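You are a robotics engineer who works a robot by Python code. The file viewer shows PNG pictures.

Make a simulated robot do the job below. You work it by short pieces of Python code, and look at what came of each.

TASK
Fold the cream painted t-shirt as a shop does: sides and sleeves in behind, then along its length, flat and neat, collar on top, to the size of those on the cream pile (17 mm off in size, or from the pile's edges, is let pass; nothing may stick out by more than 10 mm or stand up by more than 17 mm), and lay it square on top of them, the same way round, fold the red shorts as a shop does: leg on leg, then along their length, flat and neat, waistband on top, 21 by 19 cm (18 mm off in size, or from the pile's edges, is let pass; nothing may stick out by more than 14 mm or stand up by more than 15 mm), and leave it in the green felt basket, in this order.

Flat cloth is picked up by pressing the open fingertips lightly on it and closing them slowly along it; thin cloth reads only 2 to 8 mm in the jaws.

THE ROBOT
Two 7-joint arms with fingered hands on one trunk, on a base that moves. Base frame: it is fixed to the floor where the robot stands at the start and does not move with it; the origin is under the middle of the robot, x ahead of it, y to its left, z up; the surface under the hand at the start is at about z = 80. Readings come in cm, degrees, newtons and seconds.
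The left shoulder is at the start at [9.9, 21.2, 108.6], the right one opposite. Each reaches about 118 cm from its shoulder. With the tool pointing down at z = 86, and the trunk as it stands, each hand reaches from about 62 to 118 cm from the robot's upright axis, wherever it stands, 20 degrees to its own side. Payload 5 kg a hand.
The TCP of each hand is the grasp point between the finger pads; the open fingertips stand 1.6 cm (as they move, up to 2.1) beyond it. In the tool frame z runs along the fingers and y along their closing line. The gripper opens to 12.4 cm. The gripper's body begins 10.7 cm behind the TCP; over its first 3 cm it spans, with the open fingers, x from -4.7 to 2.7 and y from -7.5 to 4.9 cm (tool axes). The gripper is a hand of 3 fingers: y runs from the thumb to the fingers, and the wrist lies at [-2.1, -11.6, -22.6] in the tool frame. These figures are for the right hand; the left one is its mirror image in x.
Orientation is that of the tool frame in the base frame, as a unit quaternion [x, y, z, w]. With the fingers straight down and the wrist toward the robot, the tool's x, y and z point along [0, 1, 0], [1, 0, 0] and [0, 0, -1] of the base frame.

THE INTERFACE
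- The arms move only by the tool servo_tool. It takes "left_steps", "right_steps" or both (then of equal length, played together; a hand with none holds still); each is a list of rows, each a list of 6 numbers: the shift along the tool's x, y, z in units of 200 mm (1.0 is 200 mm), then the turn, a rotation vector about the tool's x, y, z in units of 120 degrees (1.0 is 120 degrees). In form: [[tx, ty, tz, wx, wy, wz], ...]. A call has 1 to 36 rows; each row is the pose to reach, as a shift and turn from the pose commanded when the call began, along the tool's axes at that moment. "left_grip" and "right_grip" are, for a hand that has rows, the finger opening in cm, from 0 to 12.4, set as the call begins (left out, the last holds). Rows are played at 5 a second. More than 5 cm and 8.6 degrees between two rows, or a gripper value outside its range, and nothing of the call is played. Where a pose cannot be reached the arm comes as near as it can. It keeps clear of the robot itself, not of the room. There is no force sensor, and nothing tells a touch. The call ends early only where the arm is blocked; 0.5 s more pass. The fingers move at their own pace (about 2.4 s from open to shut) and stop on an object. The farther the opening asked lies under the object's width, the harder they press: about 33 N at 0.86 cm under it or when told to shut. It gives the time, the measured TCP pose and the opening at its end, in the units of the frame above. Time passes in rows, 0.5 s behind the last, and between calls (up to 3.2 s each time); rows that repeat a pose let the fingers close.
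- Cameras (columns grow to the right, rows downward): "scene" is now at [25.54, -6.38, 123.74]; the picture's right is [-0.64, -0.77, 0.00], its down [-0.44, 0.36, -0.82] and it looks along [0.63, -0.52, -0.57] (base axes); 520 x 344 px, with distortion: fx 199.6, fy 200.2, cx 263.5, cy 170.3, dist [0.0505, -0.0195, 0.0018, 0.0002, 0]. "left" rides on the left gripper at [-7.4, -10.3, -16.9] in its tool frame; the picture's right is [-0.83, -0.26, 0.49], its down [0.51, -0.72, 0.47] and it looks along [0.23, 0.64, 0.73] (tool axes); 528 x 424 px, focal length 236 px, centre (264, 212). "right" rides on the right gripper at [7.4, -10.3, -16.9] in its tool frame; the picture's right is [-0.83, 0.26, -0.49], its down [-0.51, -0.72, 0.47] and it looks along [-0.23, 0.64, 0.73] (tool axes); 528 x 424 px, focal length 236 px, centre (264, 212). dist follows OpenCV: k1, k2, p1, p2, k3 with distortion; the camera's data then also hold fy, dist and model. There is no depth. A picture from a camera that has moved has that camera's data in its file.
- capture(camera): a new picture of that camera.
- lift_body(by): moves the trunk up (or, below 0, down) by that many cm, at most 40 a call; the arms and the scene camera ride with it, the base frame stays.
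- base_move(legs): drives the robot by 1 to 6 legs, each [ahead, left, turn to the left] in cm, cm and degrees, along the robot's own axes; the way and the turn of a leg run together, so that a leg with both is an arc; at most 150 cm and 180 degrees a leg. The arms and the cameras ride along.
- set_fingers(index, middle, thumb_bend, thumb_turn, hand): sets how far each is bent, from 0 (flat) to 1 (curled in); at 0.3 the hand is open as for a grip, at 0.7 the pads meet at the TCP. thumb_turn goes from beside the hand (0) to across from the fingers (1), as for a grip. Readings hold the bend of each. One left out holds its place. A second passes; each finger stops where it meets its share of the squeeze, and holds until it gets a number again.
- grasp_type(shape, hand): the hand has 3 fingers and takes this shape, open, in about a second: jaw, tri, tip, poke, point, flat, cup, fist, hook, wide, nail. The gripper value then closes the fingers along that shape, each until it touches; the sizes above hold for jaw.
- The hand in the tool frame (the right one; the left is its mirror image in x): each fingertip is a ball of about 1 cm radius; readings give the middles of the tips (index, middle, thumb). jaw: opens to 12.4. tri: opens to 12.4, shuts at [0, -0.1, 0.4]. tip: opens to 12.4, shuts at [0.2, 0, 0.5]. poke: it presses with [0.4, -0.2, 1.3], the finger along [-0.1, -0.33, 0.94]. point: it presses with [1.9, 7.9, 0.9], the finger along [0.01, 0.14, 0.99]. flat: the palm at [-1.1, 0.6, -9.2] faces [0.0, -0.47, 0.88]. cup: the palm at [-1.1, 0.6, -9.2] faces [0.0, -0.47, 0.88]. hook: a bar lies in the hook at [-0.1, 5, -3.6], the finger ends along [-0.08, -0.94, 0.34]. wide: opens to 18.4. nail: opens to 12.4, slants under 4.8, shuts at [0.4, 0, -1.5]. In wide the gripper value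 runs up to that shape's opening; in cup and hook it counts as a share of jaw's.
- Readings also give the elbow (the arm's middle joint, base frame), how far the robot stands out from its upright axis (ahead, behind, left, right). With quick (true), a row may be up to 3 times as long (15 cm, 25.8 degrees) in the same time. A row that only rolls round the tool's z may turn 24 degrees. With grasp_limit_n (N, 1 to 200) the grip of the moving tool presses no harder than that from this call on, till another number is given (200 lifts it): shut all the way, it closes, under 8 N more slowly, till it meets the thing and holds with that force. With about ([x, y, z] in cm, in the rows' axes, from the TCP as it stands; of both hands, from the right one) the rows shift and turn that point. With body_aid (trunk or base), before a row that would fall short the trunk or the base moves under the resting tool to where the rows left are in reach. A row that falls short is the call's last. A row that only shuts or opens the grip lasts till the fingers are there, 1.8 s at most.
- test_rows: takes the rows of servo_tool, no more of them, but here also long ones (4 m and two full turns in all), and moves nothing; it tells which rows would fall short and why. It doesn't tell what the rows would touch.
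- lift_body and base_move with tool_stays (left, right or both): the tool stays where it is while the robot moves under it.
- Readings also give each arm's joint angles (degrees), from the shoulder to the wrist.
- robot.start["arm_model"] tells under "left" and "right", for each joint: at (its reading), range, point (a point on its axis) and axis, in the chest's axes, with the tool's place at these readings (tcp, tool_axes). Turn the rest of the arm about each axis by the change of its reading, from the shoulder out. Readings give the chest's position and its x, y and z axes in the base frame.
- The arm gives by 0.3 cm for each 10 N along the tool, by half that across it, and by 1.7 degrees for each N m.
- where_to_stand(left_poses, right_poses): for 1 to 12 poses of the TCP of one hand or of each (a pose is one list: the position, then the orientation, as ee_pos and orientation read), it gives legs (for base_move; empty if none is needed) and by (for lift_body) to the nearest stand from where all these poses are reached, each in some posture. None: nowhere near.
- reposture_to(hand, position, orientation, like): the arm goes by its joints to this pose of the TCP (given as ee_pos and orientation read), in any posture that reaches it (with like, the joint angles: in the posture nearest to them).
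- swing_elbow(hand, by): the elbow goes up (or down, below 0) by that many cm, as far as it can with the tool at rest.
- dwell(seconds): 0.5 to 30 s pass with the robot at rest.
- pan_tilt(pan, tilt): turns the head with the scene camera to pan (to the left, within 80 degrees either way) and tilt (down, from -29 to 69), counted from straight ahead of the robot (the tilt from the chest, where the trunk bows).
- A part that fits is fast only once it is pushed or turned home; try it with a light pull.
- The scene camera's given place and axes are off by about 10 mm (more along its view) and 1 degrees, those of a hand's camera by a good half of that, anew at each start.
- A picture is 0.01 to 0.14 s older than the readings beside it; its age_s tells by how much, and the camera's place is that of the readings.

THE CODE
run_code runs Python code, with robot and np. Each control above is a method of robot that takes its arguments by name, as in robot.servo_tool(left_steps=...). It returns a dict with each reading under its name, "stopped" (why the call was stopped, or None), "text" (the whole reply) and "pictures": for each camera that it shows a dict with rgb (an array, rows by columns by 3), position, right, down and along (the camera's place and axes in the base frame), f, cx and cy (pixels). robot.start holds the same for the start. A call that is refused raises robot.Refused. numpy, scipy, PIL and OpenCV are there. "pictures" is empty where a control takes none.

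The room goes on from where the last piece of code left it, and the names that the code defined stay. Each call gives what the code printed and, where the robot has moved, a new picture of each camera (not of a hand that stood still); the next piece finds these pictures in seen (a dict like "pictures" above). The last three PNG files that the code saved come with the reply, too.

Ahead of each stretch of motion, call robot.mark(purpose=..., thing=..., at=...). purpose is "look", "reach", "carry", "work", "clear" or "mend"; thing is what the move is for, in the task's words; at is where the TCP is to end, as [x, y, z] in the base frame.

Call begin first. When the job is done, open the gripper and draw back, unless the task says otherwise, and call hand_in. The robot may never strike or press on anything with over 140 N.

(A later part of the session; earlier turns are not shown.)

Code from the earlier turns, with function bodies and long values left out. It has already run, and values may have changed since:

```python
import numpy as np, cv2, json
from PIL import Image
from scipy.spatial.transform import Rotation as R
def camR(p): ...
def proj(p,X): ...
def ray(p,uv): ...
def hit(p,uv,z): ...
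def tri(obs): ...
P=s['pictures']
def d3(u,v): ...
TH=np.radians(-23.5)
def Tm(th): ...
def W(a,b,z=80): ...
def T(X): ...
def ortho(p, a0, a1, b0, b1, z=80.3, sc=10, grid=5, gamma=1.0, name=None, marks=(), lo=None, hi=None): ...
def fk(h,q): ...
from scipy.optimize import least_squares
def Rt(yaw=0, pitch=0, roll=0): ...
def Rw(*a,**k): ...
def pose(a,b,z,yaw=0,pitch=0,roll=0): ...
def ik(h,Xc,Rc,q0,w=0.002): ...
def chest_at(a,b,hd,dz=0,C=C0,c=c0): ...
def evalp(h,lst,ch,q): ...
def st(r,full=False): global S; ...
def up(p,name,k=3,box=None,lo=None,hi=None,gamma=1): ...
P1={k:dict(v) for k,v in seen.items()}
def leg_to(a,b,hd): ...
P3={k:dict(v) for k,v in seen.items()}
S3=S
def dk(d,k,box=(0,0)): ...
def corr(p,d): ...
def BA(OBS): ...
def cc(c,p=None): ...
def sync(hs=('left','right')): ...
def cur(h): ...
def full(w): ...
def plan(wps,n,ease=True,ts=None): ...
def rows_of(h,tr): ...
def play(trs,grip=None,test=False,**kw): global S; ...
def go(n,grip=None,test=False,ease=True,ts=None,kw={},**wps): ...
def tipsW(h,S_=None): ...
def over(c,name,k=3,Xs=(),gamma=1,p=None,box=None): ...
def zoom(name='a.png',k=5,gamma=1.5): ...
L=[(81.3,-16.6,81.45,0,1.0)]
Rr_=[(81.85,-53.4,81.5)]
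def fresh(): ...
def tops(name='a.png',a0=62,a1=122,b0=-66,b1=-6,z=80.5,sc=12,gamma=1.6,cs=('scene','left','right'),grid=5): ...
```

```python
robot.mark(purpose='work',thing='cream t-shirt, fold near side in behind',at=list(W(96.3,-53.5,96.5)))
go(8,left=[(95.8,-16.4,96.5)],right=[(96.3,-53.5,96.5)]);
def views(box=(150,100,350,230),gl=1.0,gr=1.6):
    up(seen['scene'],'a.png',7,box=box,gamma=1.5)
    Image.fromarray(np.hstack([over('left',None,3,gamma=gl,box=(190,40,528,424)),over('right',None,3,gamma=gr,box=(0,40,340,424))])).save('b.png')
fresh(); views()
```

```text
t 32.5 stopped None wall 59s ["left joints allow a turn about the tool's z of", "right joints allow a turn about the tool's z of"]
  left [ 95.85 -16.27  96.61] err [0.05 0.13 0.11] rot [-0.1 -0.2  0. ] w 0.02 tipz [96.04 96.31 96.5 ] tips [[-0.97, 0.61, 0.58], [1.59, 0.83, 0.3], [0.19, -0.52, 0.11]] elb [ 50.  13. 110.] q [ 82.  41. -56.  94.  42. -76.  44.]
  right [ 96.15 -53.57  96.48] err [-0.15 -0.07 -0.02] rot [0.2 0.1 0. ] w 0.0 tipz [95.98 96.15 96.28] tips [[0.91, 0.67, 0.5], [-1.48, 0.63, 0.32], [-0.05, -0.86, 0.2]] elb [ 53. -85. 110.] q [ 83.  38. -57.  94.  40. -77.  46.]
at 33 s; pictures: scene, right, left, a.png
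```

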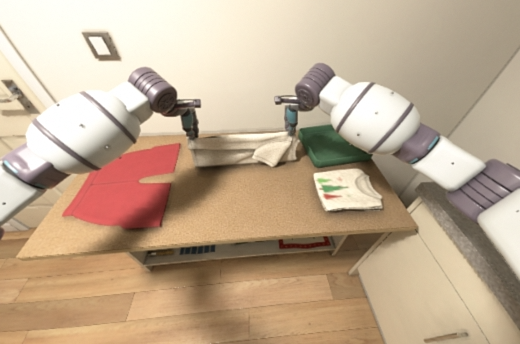

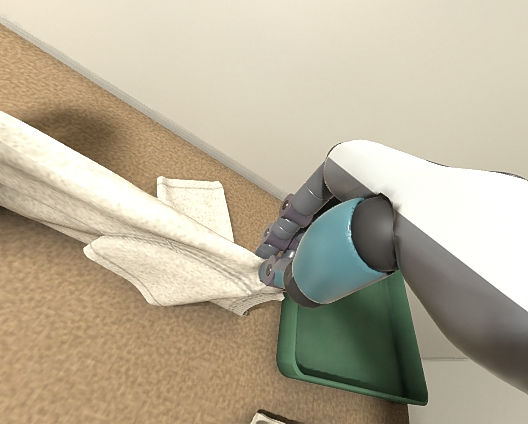

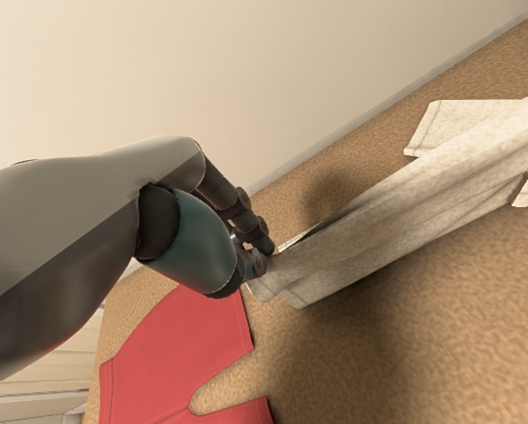

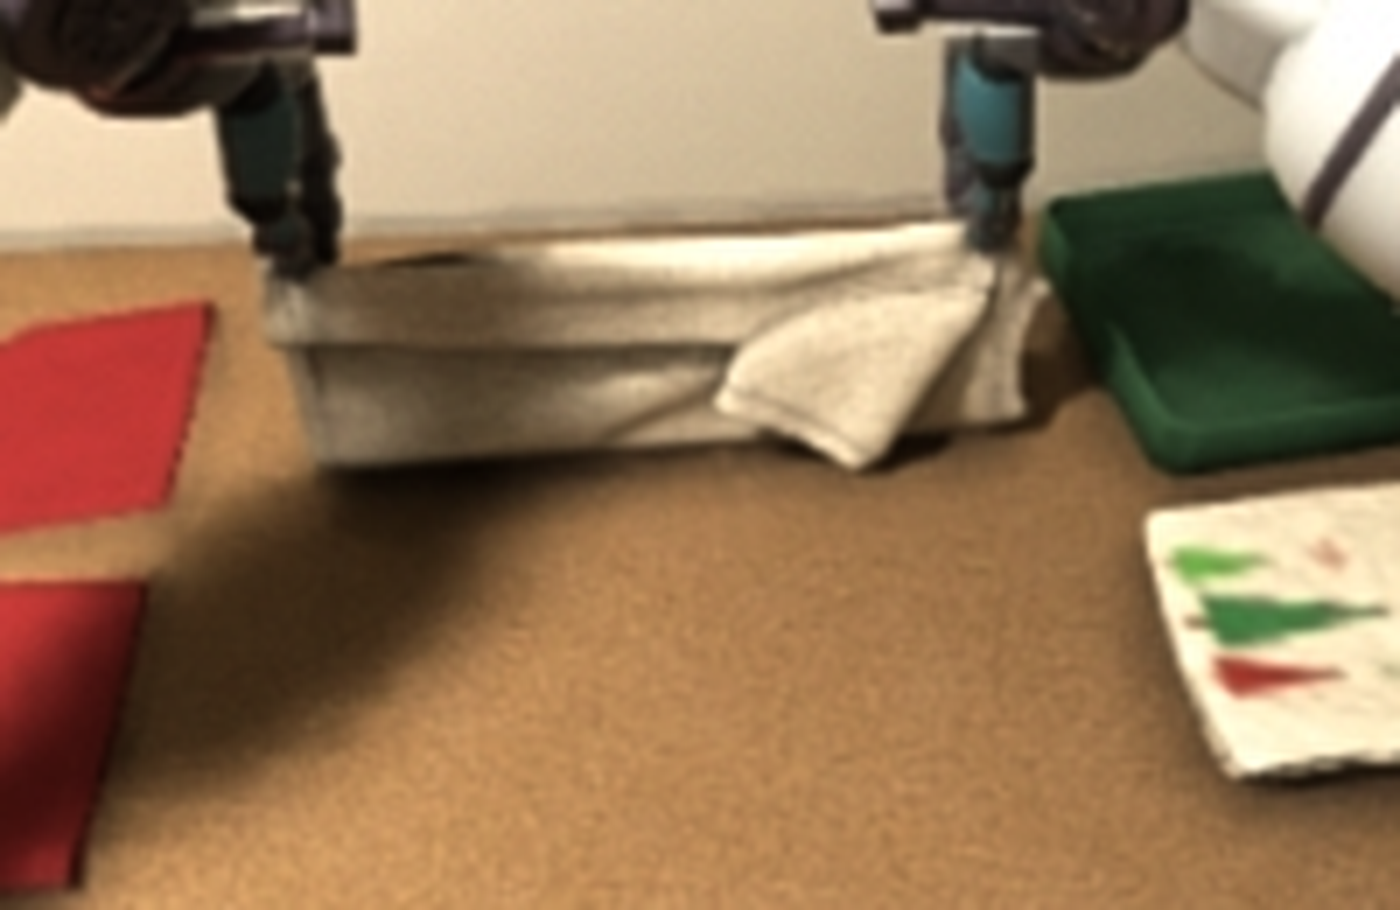

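```python
def px(u,v,k,box=(0,0)): return ((u+.5)/k-.5+box[0],(v+.5)/k-.5+box[1])
def tr2(**o):
    X,r=tri([(cc(c),uv) for c,uv in o.items()]); return T(X).round(1),[x.tolist() for x in r]
print('tip',tr2(scene=px(858,470,7,(150,100)),right=(151,305)))
print('low',tr2(scene=px(716,403,7,(150,100)),right=(84,250),left=(512,204)))
print('hemcorner',tr2(scene=px(268,340,7,(150,100)),left=(264,303)))
print('hem bottom',tr2(scene=px(325,467,7,(150,100)),left=(298,309)))
print('collar',tr2(scene=px(1025,418,7,(150,100)),right=(244,316)))
over('left','a.png',5,gamma=0.9,box=(200,90,528,340)); over('right','b.png',5,gamma=2.0,box=(0,100,340,340));
```

```text
tip (array([ 92.3, -46.8,  81.5]), [[-0.1, -0.0], [0.4, 0.3]])
low (array([ 93.5, -38.3,  86.4]), [[0.1, 0.3], [-0.3, -1.4], [1.1, -0.6]])
hemcorner (array([ 93.1, -14.3,  93.1]), [[0.0, -0.0], [-0.1, 0.1]])
hem bottom (array([ 94.8, -14. ,  81.8]), [[-1.0, -0.1], [2.7, -1.2]])
collar (array([ 95.4, -58. ,  82.2]), [[0.3, -0.1], [-1.0, -0.2]])
at 33 s; pictures: a.png, b.png
```

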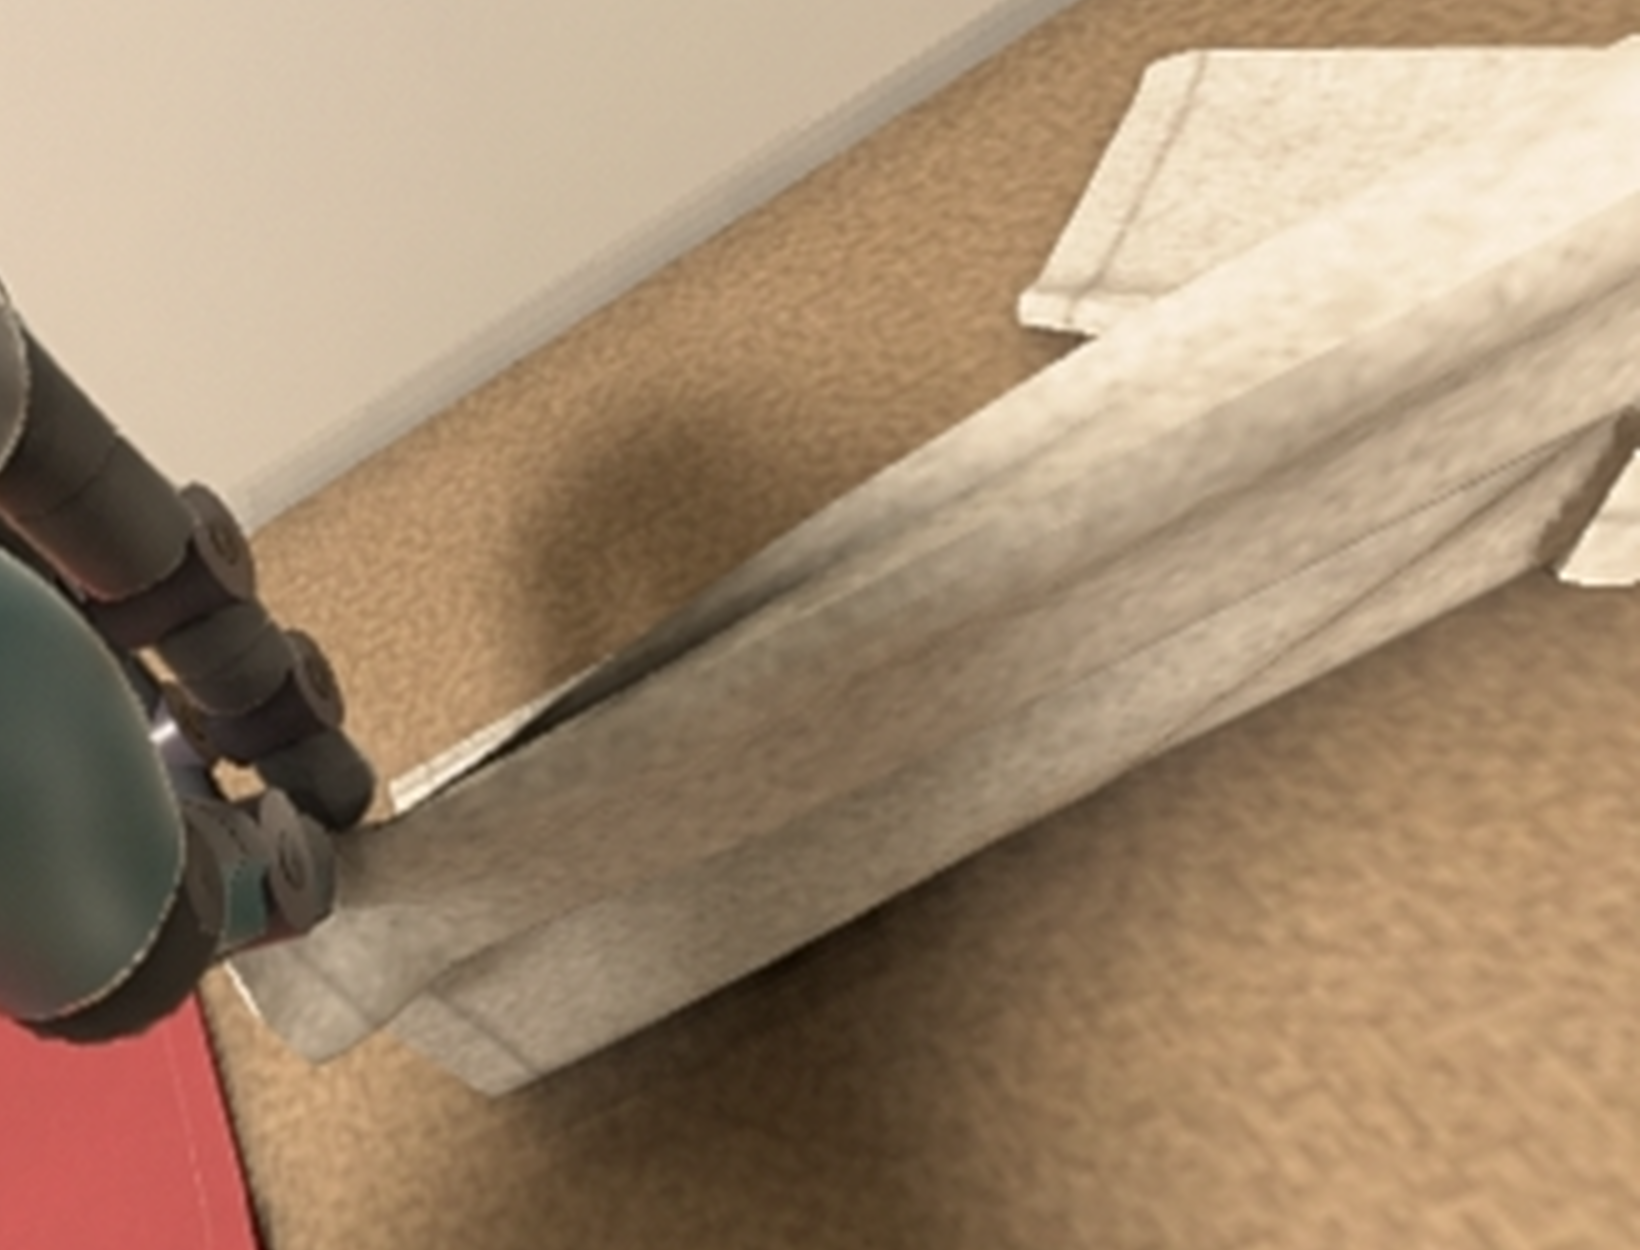

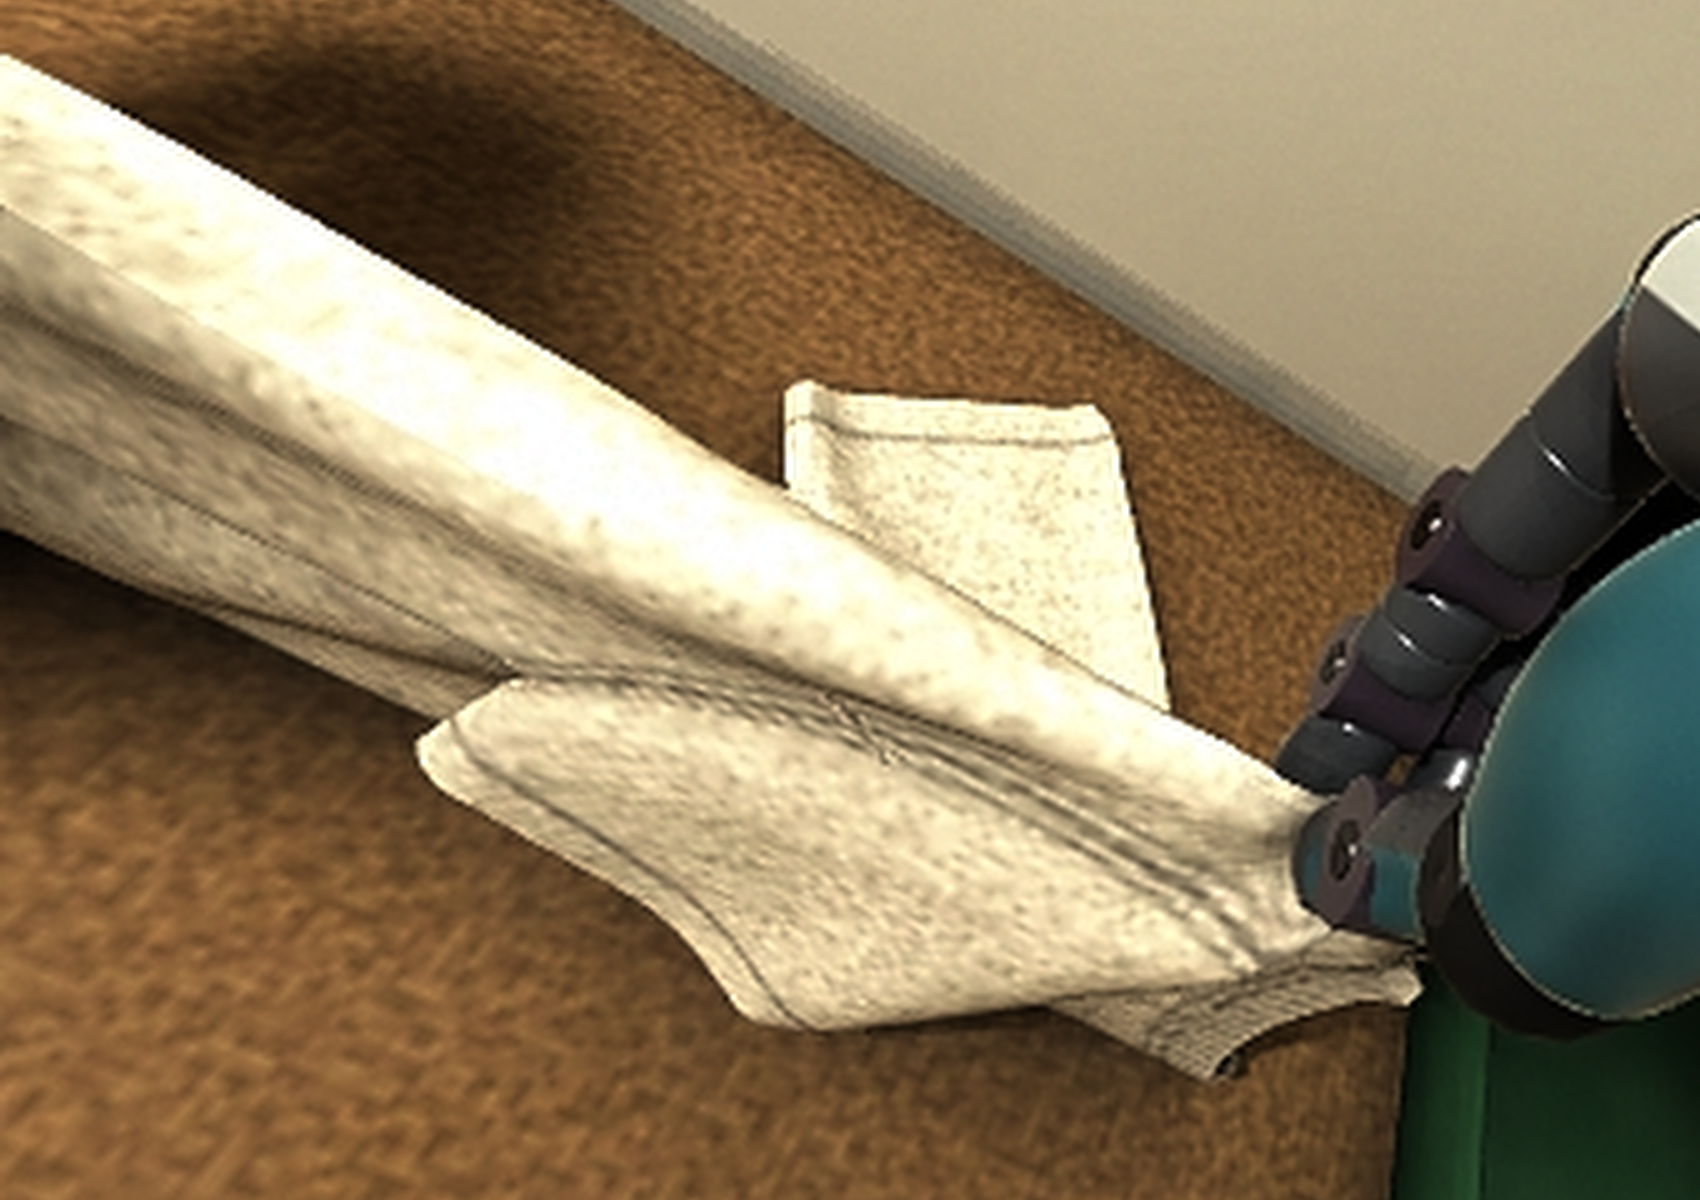

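```python
p=cc('scene',P3['scene'])
print([T(hit(p,uv,90)).round(1) for uv in [(416,187),(460,245),(500,292),(520,315)]])
print('corner',T(tri([(cc('scene',P1['scene']),d3(912,432)),(cc('scene',P['scene']),d3(1445,400)),(p,(417,185))])[0]))
def chest_now(): return Tm(TH).T@np.array(S['chest axes']).T, T(S['chest position'])
def simik(h,tr,every=1,w=0.05):
    C,c=chest_now(); q=np.array(S[h+'_joint angles'],float)
    for i,p_ in enumerate(tr):
        q,e,m=ik(h,C.T@(np.array(p_[:3])-c),C.T@Rt(*p_[3:]),q,w=w)
        pt=fk(h,q)[2]@C.T+c
        if i%every==0 or i==len(tr)-1: print(h,np.round(p_,1),q.round(0),'err %.1f marg %.0f'%(e,m),'elb',pt[3].round(0),'wr',pt[5].round(0))
def both(wl,da=0.5,bl=-16.4,br=-53.5): return dict(left=[(a-da,bl,z,0,pi) for a,z,pi in wl],right=[(a,br,z,0,pi) for a,z,pi in wl])
wl=[(95.3,95.2,6),(91,94.6,16),(86.5,92.8,25),(83,89.5,33),(80.8,85.8,38),(79,83.6,40),(76,82.4,40)]
trs=plan(both(wl),24)
simik('right',trs['right'],4); simik('left',trs['left'],8)
play(trs,test=True);
```

```text
[array([ 70.8, -92.5,  90. ]), array([ 51.1, -92. ,  90. ]), array([ 40., -93.,  90.]), array([ 35.4, -93.7,  90. ])]
corner [ 70.60478766 -91.9380975   91.54467413]
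right [ 96.2 -53.5  96.3   0.    0.8   0. ] [ 82.  38. -58.  94.  39. -77.  47.] err 0.0 marg 38 elb [ 52. -85. 110.] wr [ 84. -56. 119.]
right [ 95.2 -53.5  95.2   0.    6.4   0. ] [ 79.  40. -58.  99.  33. -73.  51.] err 0.0 marg 42 elb [ 50. -86. 109.] wr [ 81. -56. 116.]
right [ 90.7 -53.5  94.5   0.   16.7   0. ] [ 72.  45. -58. 111.  20. -70.  60.] err 0.1 marg 33 elb [ 46. -90. 107.] wr [ 73. -56. 113.]
right [ 84.6 -53.5  91.3   0.   29.3   0. ] [ 60.  50. -58. 121.  -4. -65.  72.] err 0.1 marg 23 elb [ 39. -92. 103.] wr [ 63. -56. 105.]
right [ 80.7 -53.5  85.7   0.   38.2   0. ] [ 50.  50. -60. 121. -26. -61.  83.] err 0.1 marg 23 elb [ 34. -93. 100.] wr [ 58. -56.  96.]
right [ 77.5 -53.5  82.8   0.   40.    0. ] [ 45.  51. -61. 121. -35. -61.  88.] err 0.0 marg 23 elb [ 31. -93.  99.] wr [ 54. -56.  93.]
right [ 76.  -53.5  82.4   0.   40.    0. ] [ 43.  51. -61. 122. -36. -62.  89.] err 0.0 marg 22 elb [ 30. -93.  99.] wr [ 53. -56.  92.]
left [ 95.7 -16.4  96.3   0.    0.8   0. ] [ 82.  41. -57.  95.  41. -75.  45.] err 0.0 marg 40 elb [ 50.  14. 110.] wr [ 84. -14. 119.]
left [ 90.2 -16.4  94.5   0.   16.7   0. ] [ 71.  49. -56. 111.  22. -67.  58.] err 0.1 marg 33 elb [ 43.  18. 107.] wr [ 73. -14. 113.]
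left [ 80.2 -16.4  85.7   0.   38.2   0. ] [ 46.  53. -56. 121. -26. -57.  84.] err 0.1 marg 23 elb [ 31.  21. 101.] wr [ 57. -14.  96.]
left [ 75.5 -16.4  82.4   0.   40.    0. ] [ 39.  54. -57. 123. -37. -58.  90.] err 0.0 marg 21 elb [ 27.  22. 100.] wr [ 52. -14.  92.]
every row is in reach
left fingertips at the last pose, as now bent (base frame): [[63.2, -46.4, 82.5], [64.2, -44.0, 82.7], [62.6, -44.8, 82.0]]
right fingertips at the last pose, as now bent (base frame): [[49.5, -78.9, 82.5], [48.3, -81.0, 82.6], [47.9, -79.2, 81.8]]
at 36 s; pictures: scene
```

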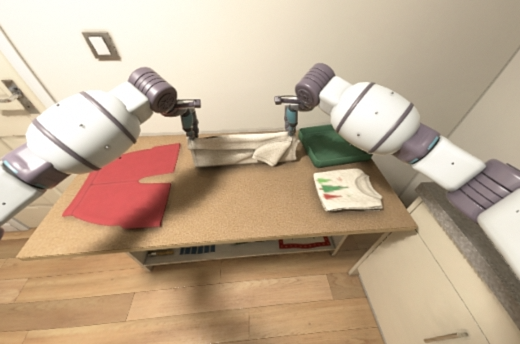

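```python
def simq(h,q,tr,ch=None,w=0.05):
    C,c=ch or chest_now(); q=np.array(q,float); out=[]
    for p_ in tr:
        q,e,m=ik(h,C.T@(np.array(p_[:3])-c),C.T@Rt(*p_[3:]),q,w=w)
        out.append((q,e,m,fk(h,q)[2]@C.T+c))
    return out
o=simq('right',S3['right_joint angles'],[np.r_[81.5,-53.5,z,0,0,0] for z in np.linspace(106,81.7,12)]);print(o[-1][0].round(),o[-1][3][3].round())
def swing(h,q,dz):
    C,c=chest_now(); x0,R0,pt,_=fk(h,q); z0=(C@pt[3]+c)[2]
    def f(qq):
        x,Rm,pt,_=fk(h,qq); return np.r_[x-x0,np.degrees(R.from_matrix(Rm.T@R0).as_rotvec()),(C@pt[3]+c)[2]-z0-dz]
    return least_squares(f,q).x
for dz in (5,8,11):
    q=swing('right',np.array(S['right_joint angles'],float),dz)
    o=simq('right',q,trs['right']); print(dz,q.round(),o[-1][0].round(),o[-1][3][3].round(),min(x[2] for x in o))
print(S['text'])
```

```text
[ 66.  47. -62. 111.  27. -72.  60.] [ 43. -91. 104.]
5 [ 91.  41. -70.  94.  45. -72.  52.] [ 55.  54. -76. 122. -36. -67.  96.] [ 35. -95. 103.] 21.75665428701528
8 [ 96.  42. -77.  94.  48. -69.  55.] [ 62.  55. -84. 122. -35. -69. 100.] [ 37. -95. 105.] 21.757218721276118
11 [101.  43. -85.  94.  51. -66.  58.] [ 69.  55. -92. 122. -34. -72. 104.] [ 39. -95. 107.] 21.757758502937236
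t: 32.5
left_ee_pos: [81.41, -53.14, 96.61]
left_orientation: [0.836, 0.548, -0.001, 0.002]
left_gripper_width: 0.02
left_shape: jaw
left_bend: [0.7, 0.71, 0.7, 1.0]
left_fingertips: [[-0.97, 0.61, 0.58], [1.59, 0.83, 0.3], [0.19, -0.52, 0.11]]
left_joint angles: [81.9, 40.9, -56.5, 94.3, 41.9, -75.5, 44.3]
left_elbow: [51.54, -7.85, 110.44]
right_ee_pos: [66.81, -87.47, 96.48]
right_orientation: [0.836, 0.548, 0.0, -0.002]
right_gripper_width: 0.0
right_shape: jaw
right_bend: [0.7, 0.71, 0.7, 1.0]
right_fingertips: [[0.91, 0.67, 0.5], [-1.48, 0.63, 0.32], [-0.05, -0.86, 0.2]]
right_joint angles: [82.7, 37.9, -57.4, 93.7, 40.4, -77.3, 46.3]
right_elbow: [14.29, -98.87, 110.19]
left joints allow a turn about the tool's z of: [190.0, -140.0]
right joints allow a turn about the tool's z of: [140.0, -190.0]
trunk travel left (down, up): [-47.6, 8.8]
robot x, y, heading: [-4.46, -38.4, -23.3]
stands out: [91.1, 26.0, 59.8, 57.7]
chest position: [-0.81, -39.79, 129.21]
chest axes: [[0.846, -0.3646, -0.389], [0.3957, 0.9184, 0.0], [0.3572, -0.1539, 0.9213]]
head pan, tilt: [-5.0, 46.0]
at 36 s; pictures: none, as the robot has not moved
```

```python
robot.mark(purpose='work',thing='cream t-shirt, fold near side in behind',at=list(W(76,-53.5,82.4)))
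st(robot.swing_elbow(hand='right',by=7))
go(14,**both(wl[:4]));
fresh(); views(box=(150,110,350,240))
```

```text
t 37.3 stopped None
left [ 95.85 -16.28  96.6 ] z [ 0.01 -0.   -1.  ] y [ 1.   -0.    0.01] w 0.02 q [81.8, 40.9, -56.5, 94.3, 41.9, -75.4, 44.4] elb [ 51.  13. 111.]
right [ 96.16 -53.56  96.46] z [-0.  0. -1.] y [ 1. -0. -0.] w 0.0 q [94.7, 41.9, -75.6, 93.6, 47.5, -69.6, 54.5] elb [ 53. -87. 118.]
t 40.6 stopped None wall 70s ["left joints allow a turn about the tool's z of", "right joints allow a turn about the tool's z of"]
  left [ 82.47 -16.36  89.44] err [-0.03  0.04 -0.06] rot [-0.  -0.  -0.2] w 0.0 tipz [89.42 89.55 89.1 ] tips [[-0.88, 0.72, 0.49], [1.59, 0.82, 0.4], [0.27, -0.55, 0.05]] elb [ 34.  21. 104.] q [ 54.  54. -56. 122. -12. -60.  76.]
  right [ 82.88 -53.56  89.43] err [-0.12 -0.06 -0.07] rot [0.2 0.2 0. ] w 0.0 tipz [89.38 89.5  88.8 ] tips [[0.91, 0.67, 0.5], [-1.48, 0.63, 0.32], [-0.05, -0.86, 0.2]] elb [ 41. -95. 109.] q [ 72.  54. -78. 122. -12. -66.  88.]
at 41 s; pictures: scene, right, left, a.png
```

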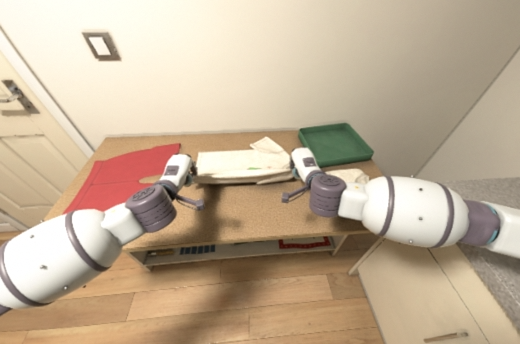

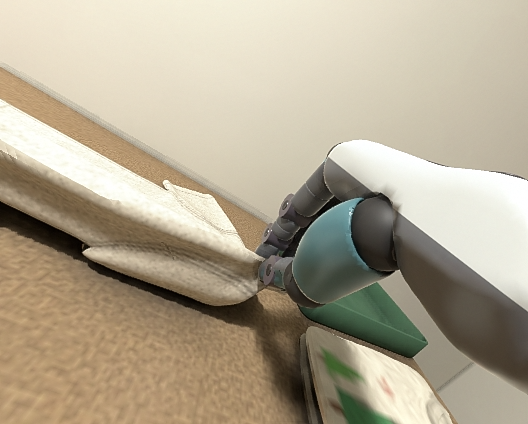

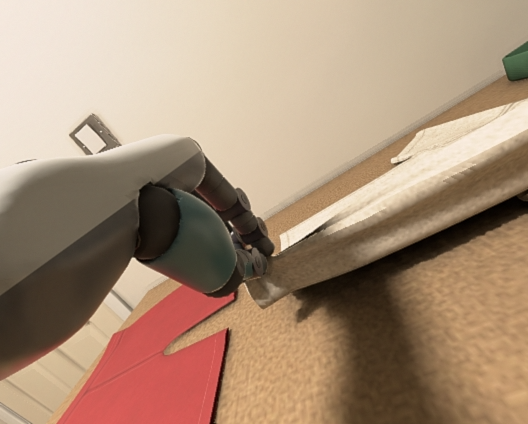

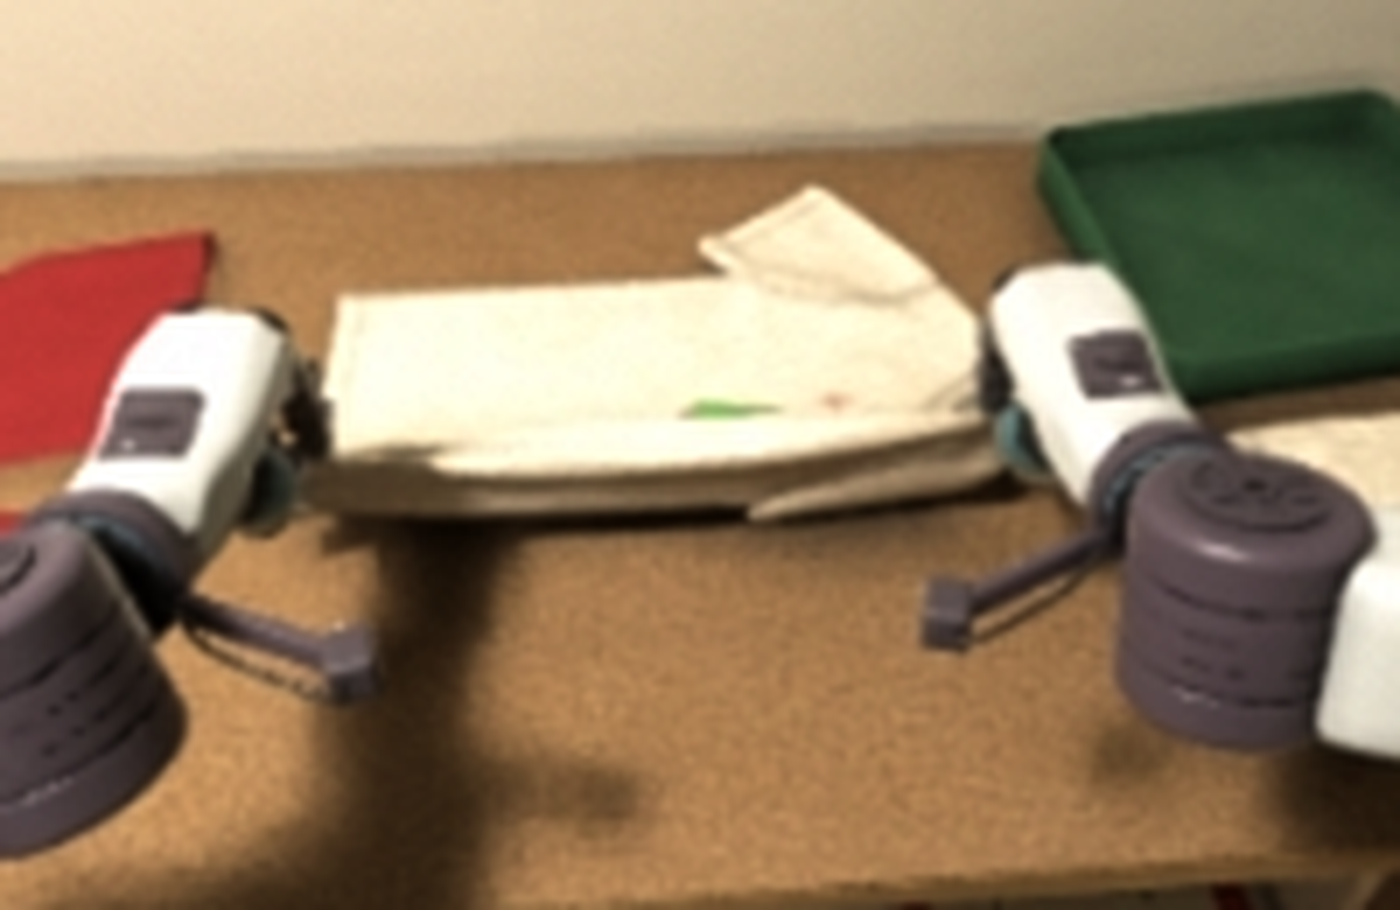

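```python
print('low',tr2(scene=px(750,515,7,(150,110)),right=(83,252),left=(518,196)))
print('hemcorner',tr2(scene=px(310,505,7,(150,110)),left=(264,308)))
print('hemfar',T(hit(cc('scene'),px(338,297,7,(150,110)),80.5)),T(hit(cc('scene'),px(812,185,7,(150,110)),80.5)))
over('left','a.png',5,gamma=0.9,box=(200,90,528,340)); over('right','b.png',5,gamma=1.3,box=(0,100,340,340));
```

```text
low (array([ 85.5, -39.1,  79.9]), [[-1.6, -0.9], [4.5, -0.3], [10.8, 2.7]])
hemcorner (array([ 81.4, -15.7,  86. ]), [[-2.5, 2.1], [6.3, -11.8]])
hemfar [105.47130465 -13.45611512  80.5       ] [115.55182239 -46.22813294  80.5       ]
at 41 s; pictures: a.png, b.png
```

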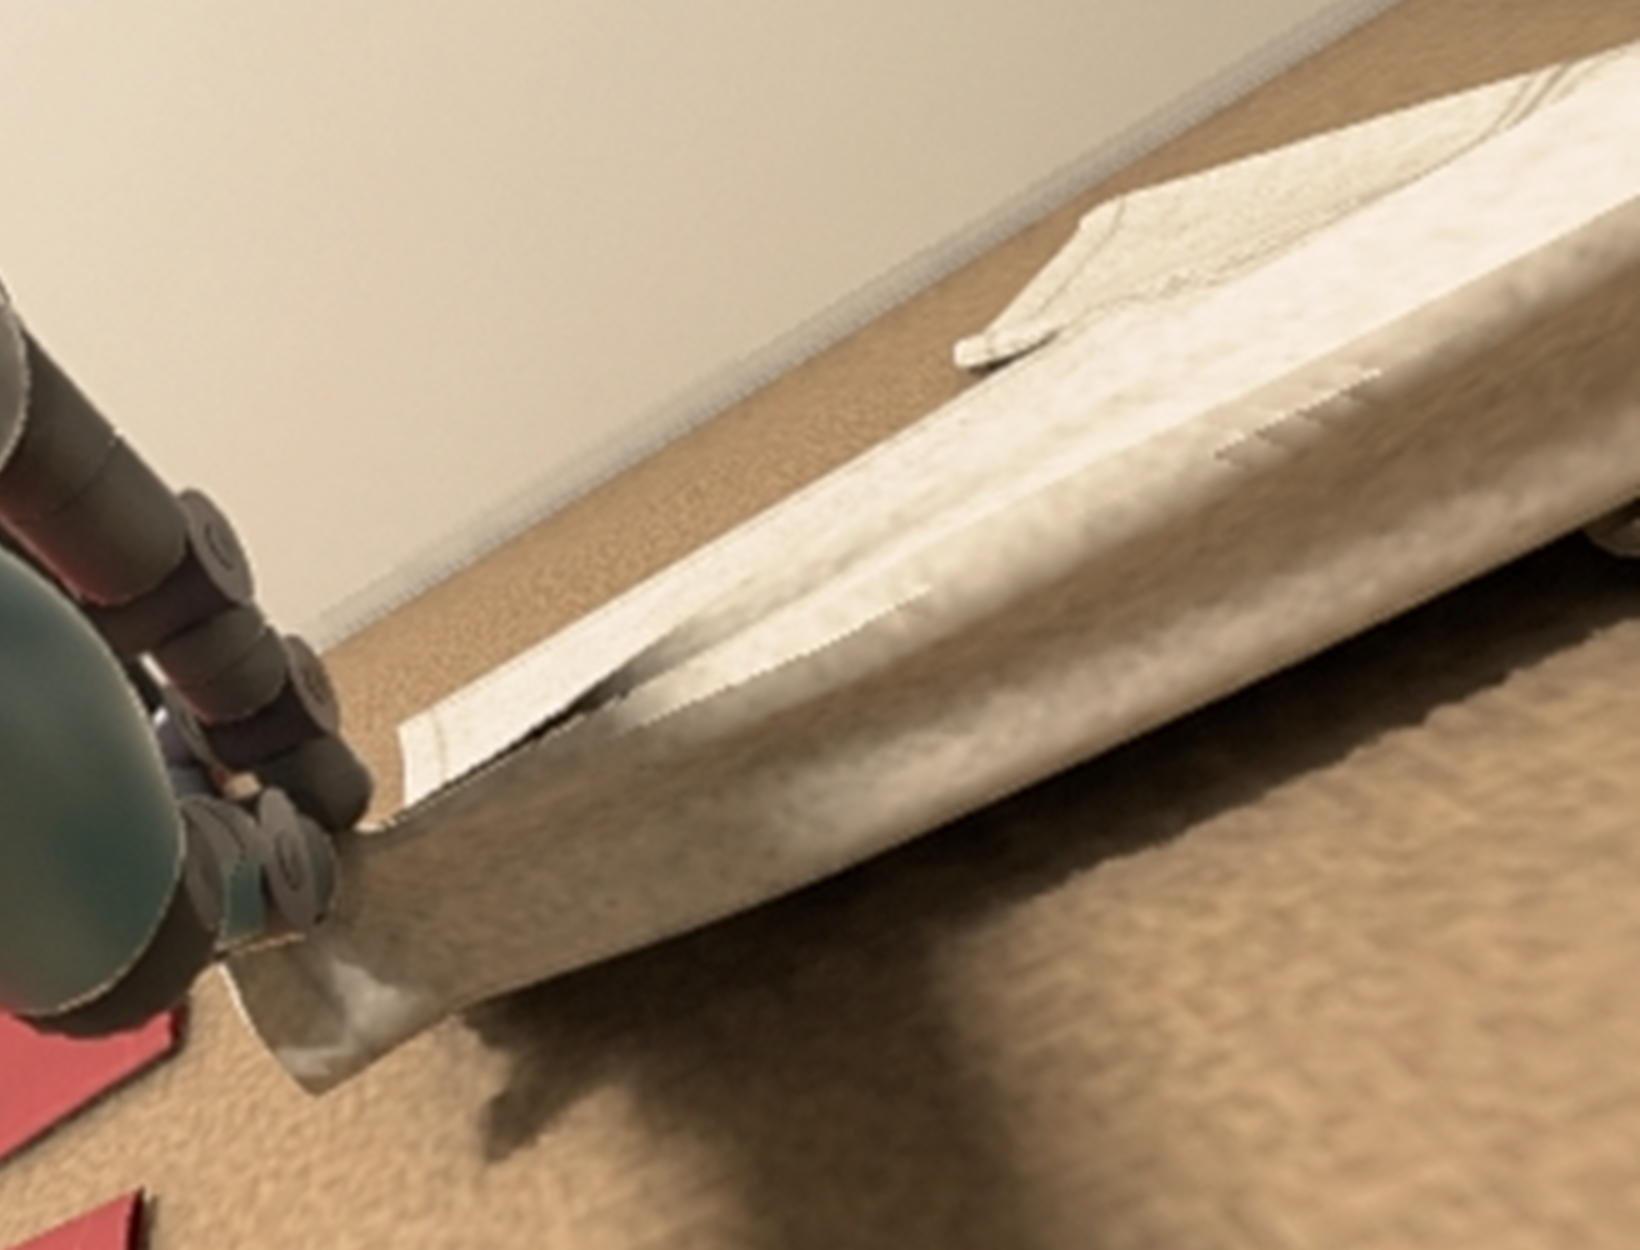

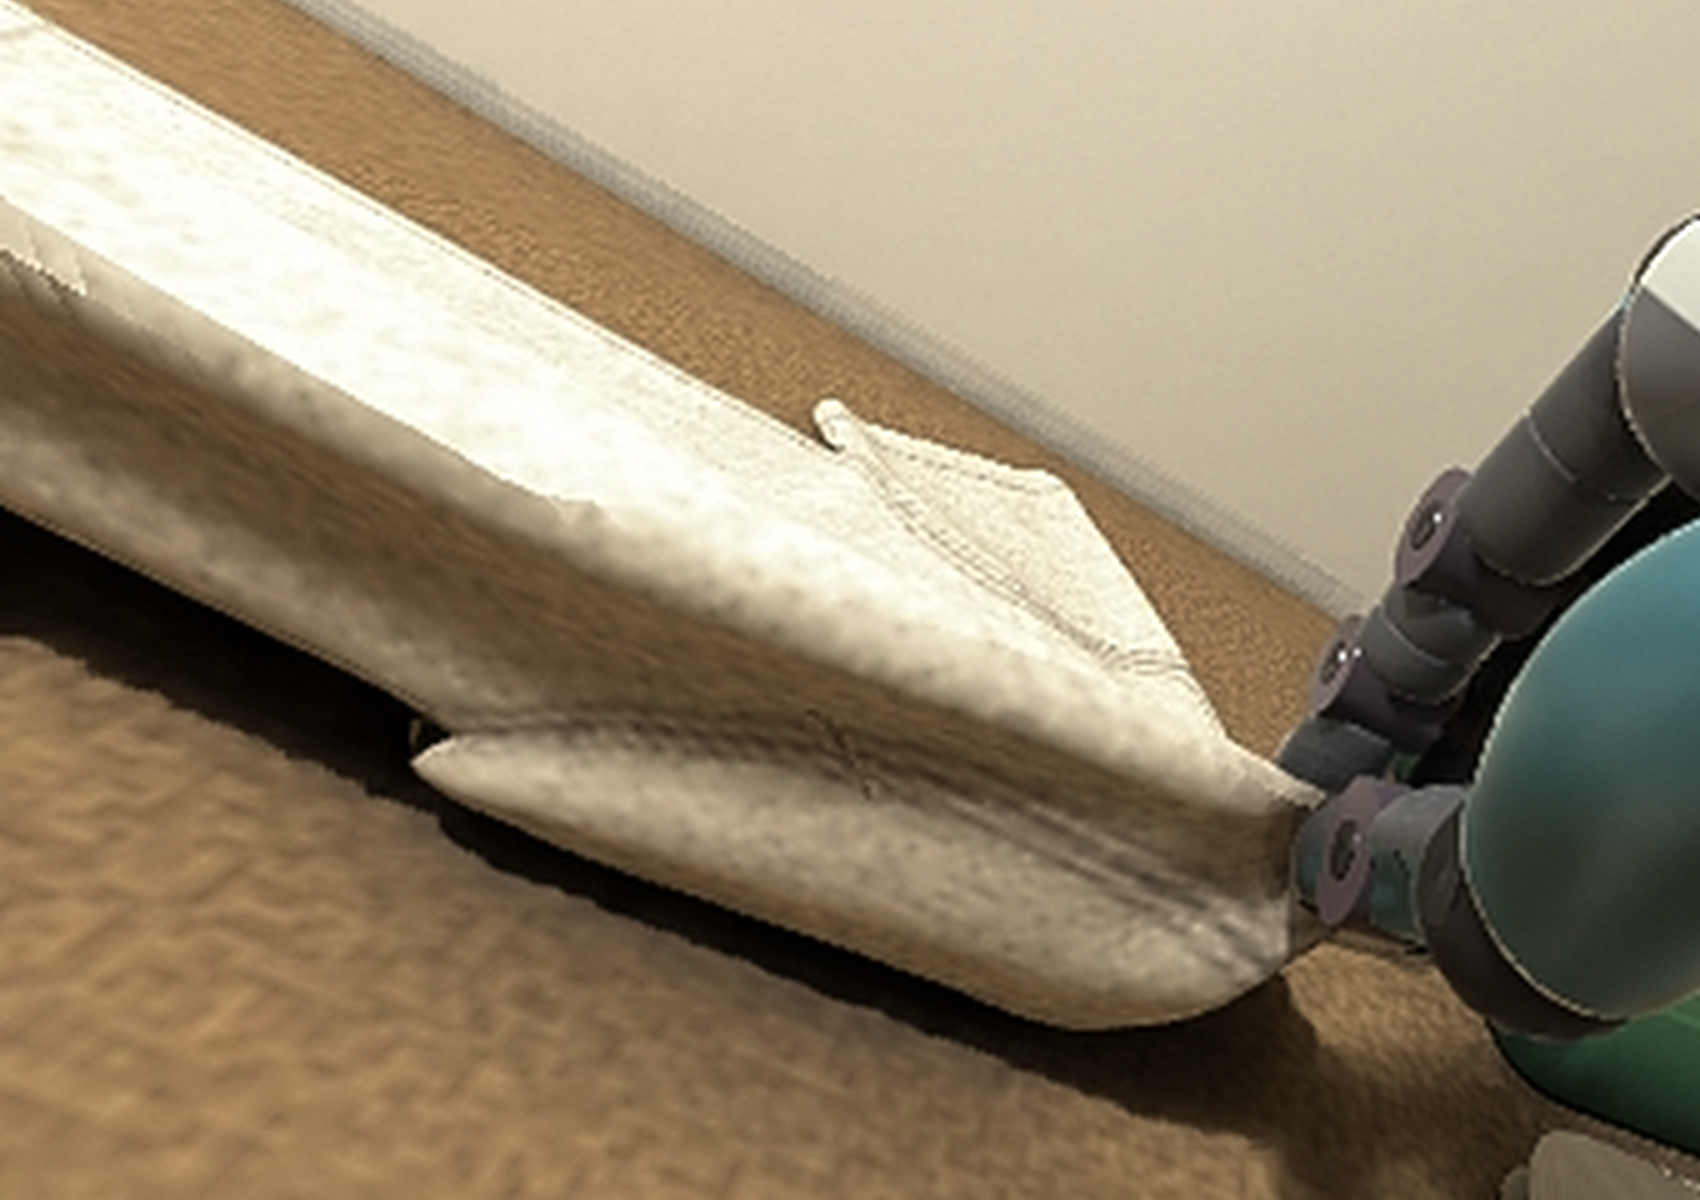

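```python
go(11,**both([(80.3,86,38),(78.2,83.7,40),(75,82.4,40)]));
fresh(); up(seen['scene'],'a.png',7,box=(150,110,350,240),gamma=1.5)
Image.fromarray(np.hstack([over('left',None,3,gamma=.9,box=(190,80,528,360)),over('right',None,3,gamma=1.3,box=(0,80,340,360))])).save('b.png')
```

```text
t 46.7 stopped None wall 138s ["left joints allow a turn about the tool's z of", "right joints allow a turn about the tool's z of"]
  left [ 74.62 -16.4   82.43] err [0.12 0.   0.03] rot [-0.1 -0.1 -0. ] w 0.0 tipz [82.52 82.6  82.03] tips [[-0.88, 0.72, 0.49], [1.5, 0.78, 0.43], [0.2, -0.5, 0.1]] elb [ 27.  22. 100.] q [ 39.  55. -57. 124. -38. -58.  90.]
  right [ 74.98 -53.48  82.32] err [-0.02  0.02 -0.08] rot [ 0.2  0.1 -0. ] w 0.0 tipz [82.37 82.48 81.62] tips [[0.91, 0.67, 0.5], [-1.48, 0.63, 0.32], [-0.05, -0.86, 0.2]] elb [ 36. -95. 105.] q [ 61.  55. -83. 123. -36. -70.  99.]
at 47 s; pictures: scene, right, left, a.png
```

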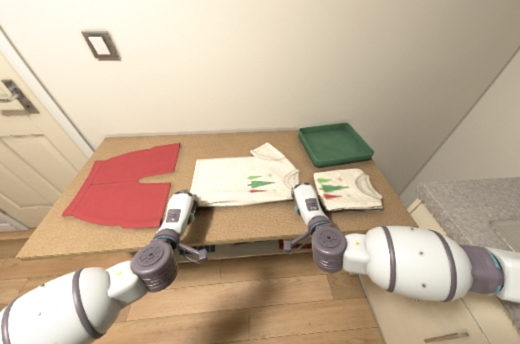

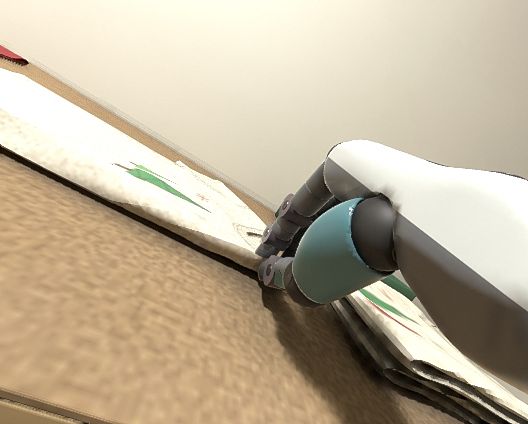

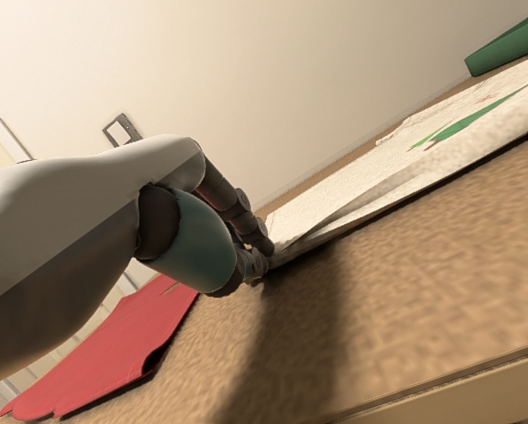

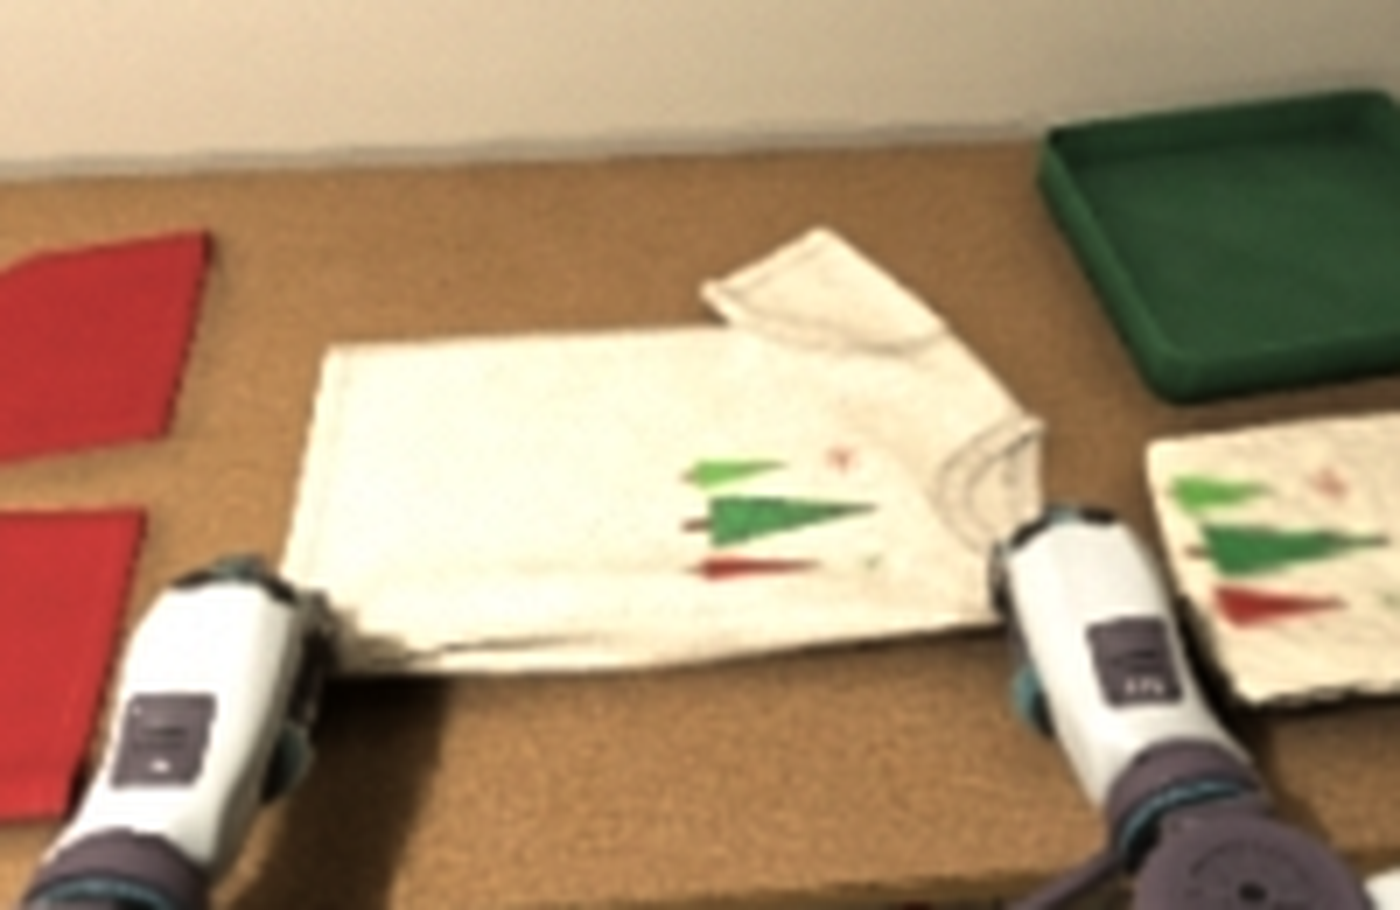

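```python
ortho(cc('scene'),66,116,-64,-8,z=80.8,sc=22,gamma=2,name='a.png');
Image.fromarray(np.vstack([over('left',None,5,gamma=.9,box=(200,130,528,310)),over('right',None,5,gamma=1.6,box=(0,130,328,310))])).save('b.png')
```

```text
at 47 s; pictures: a.png, b.png
```

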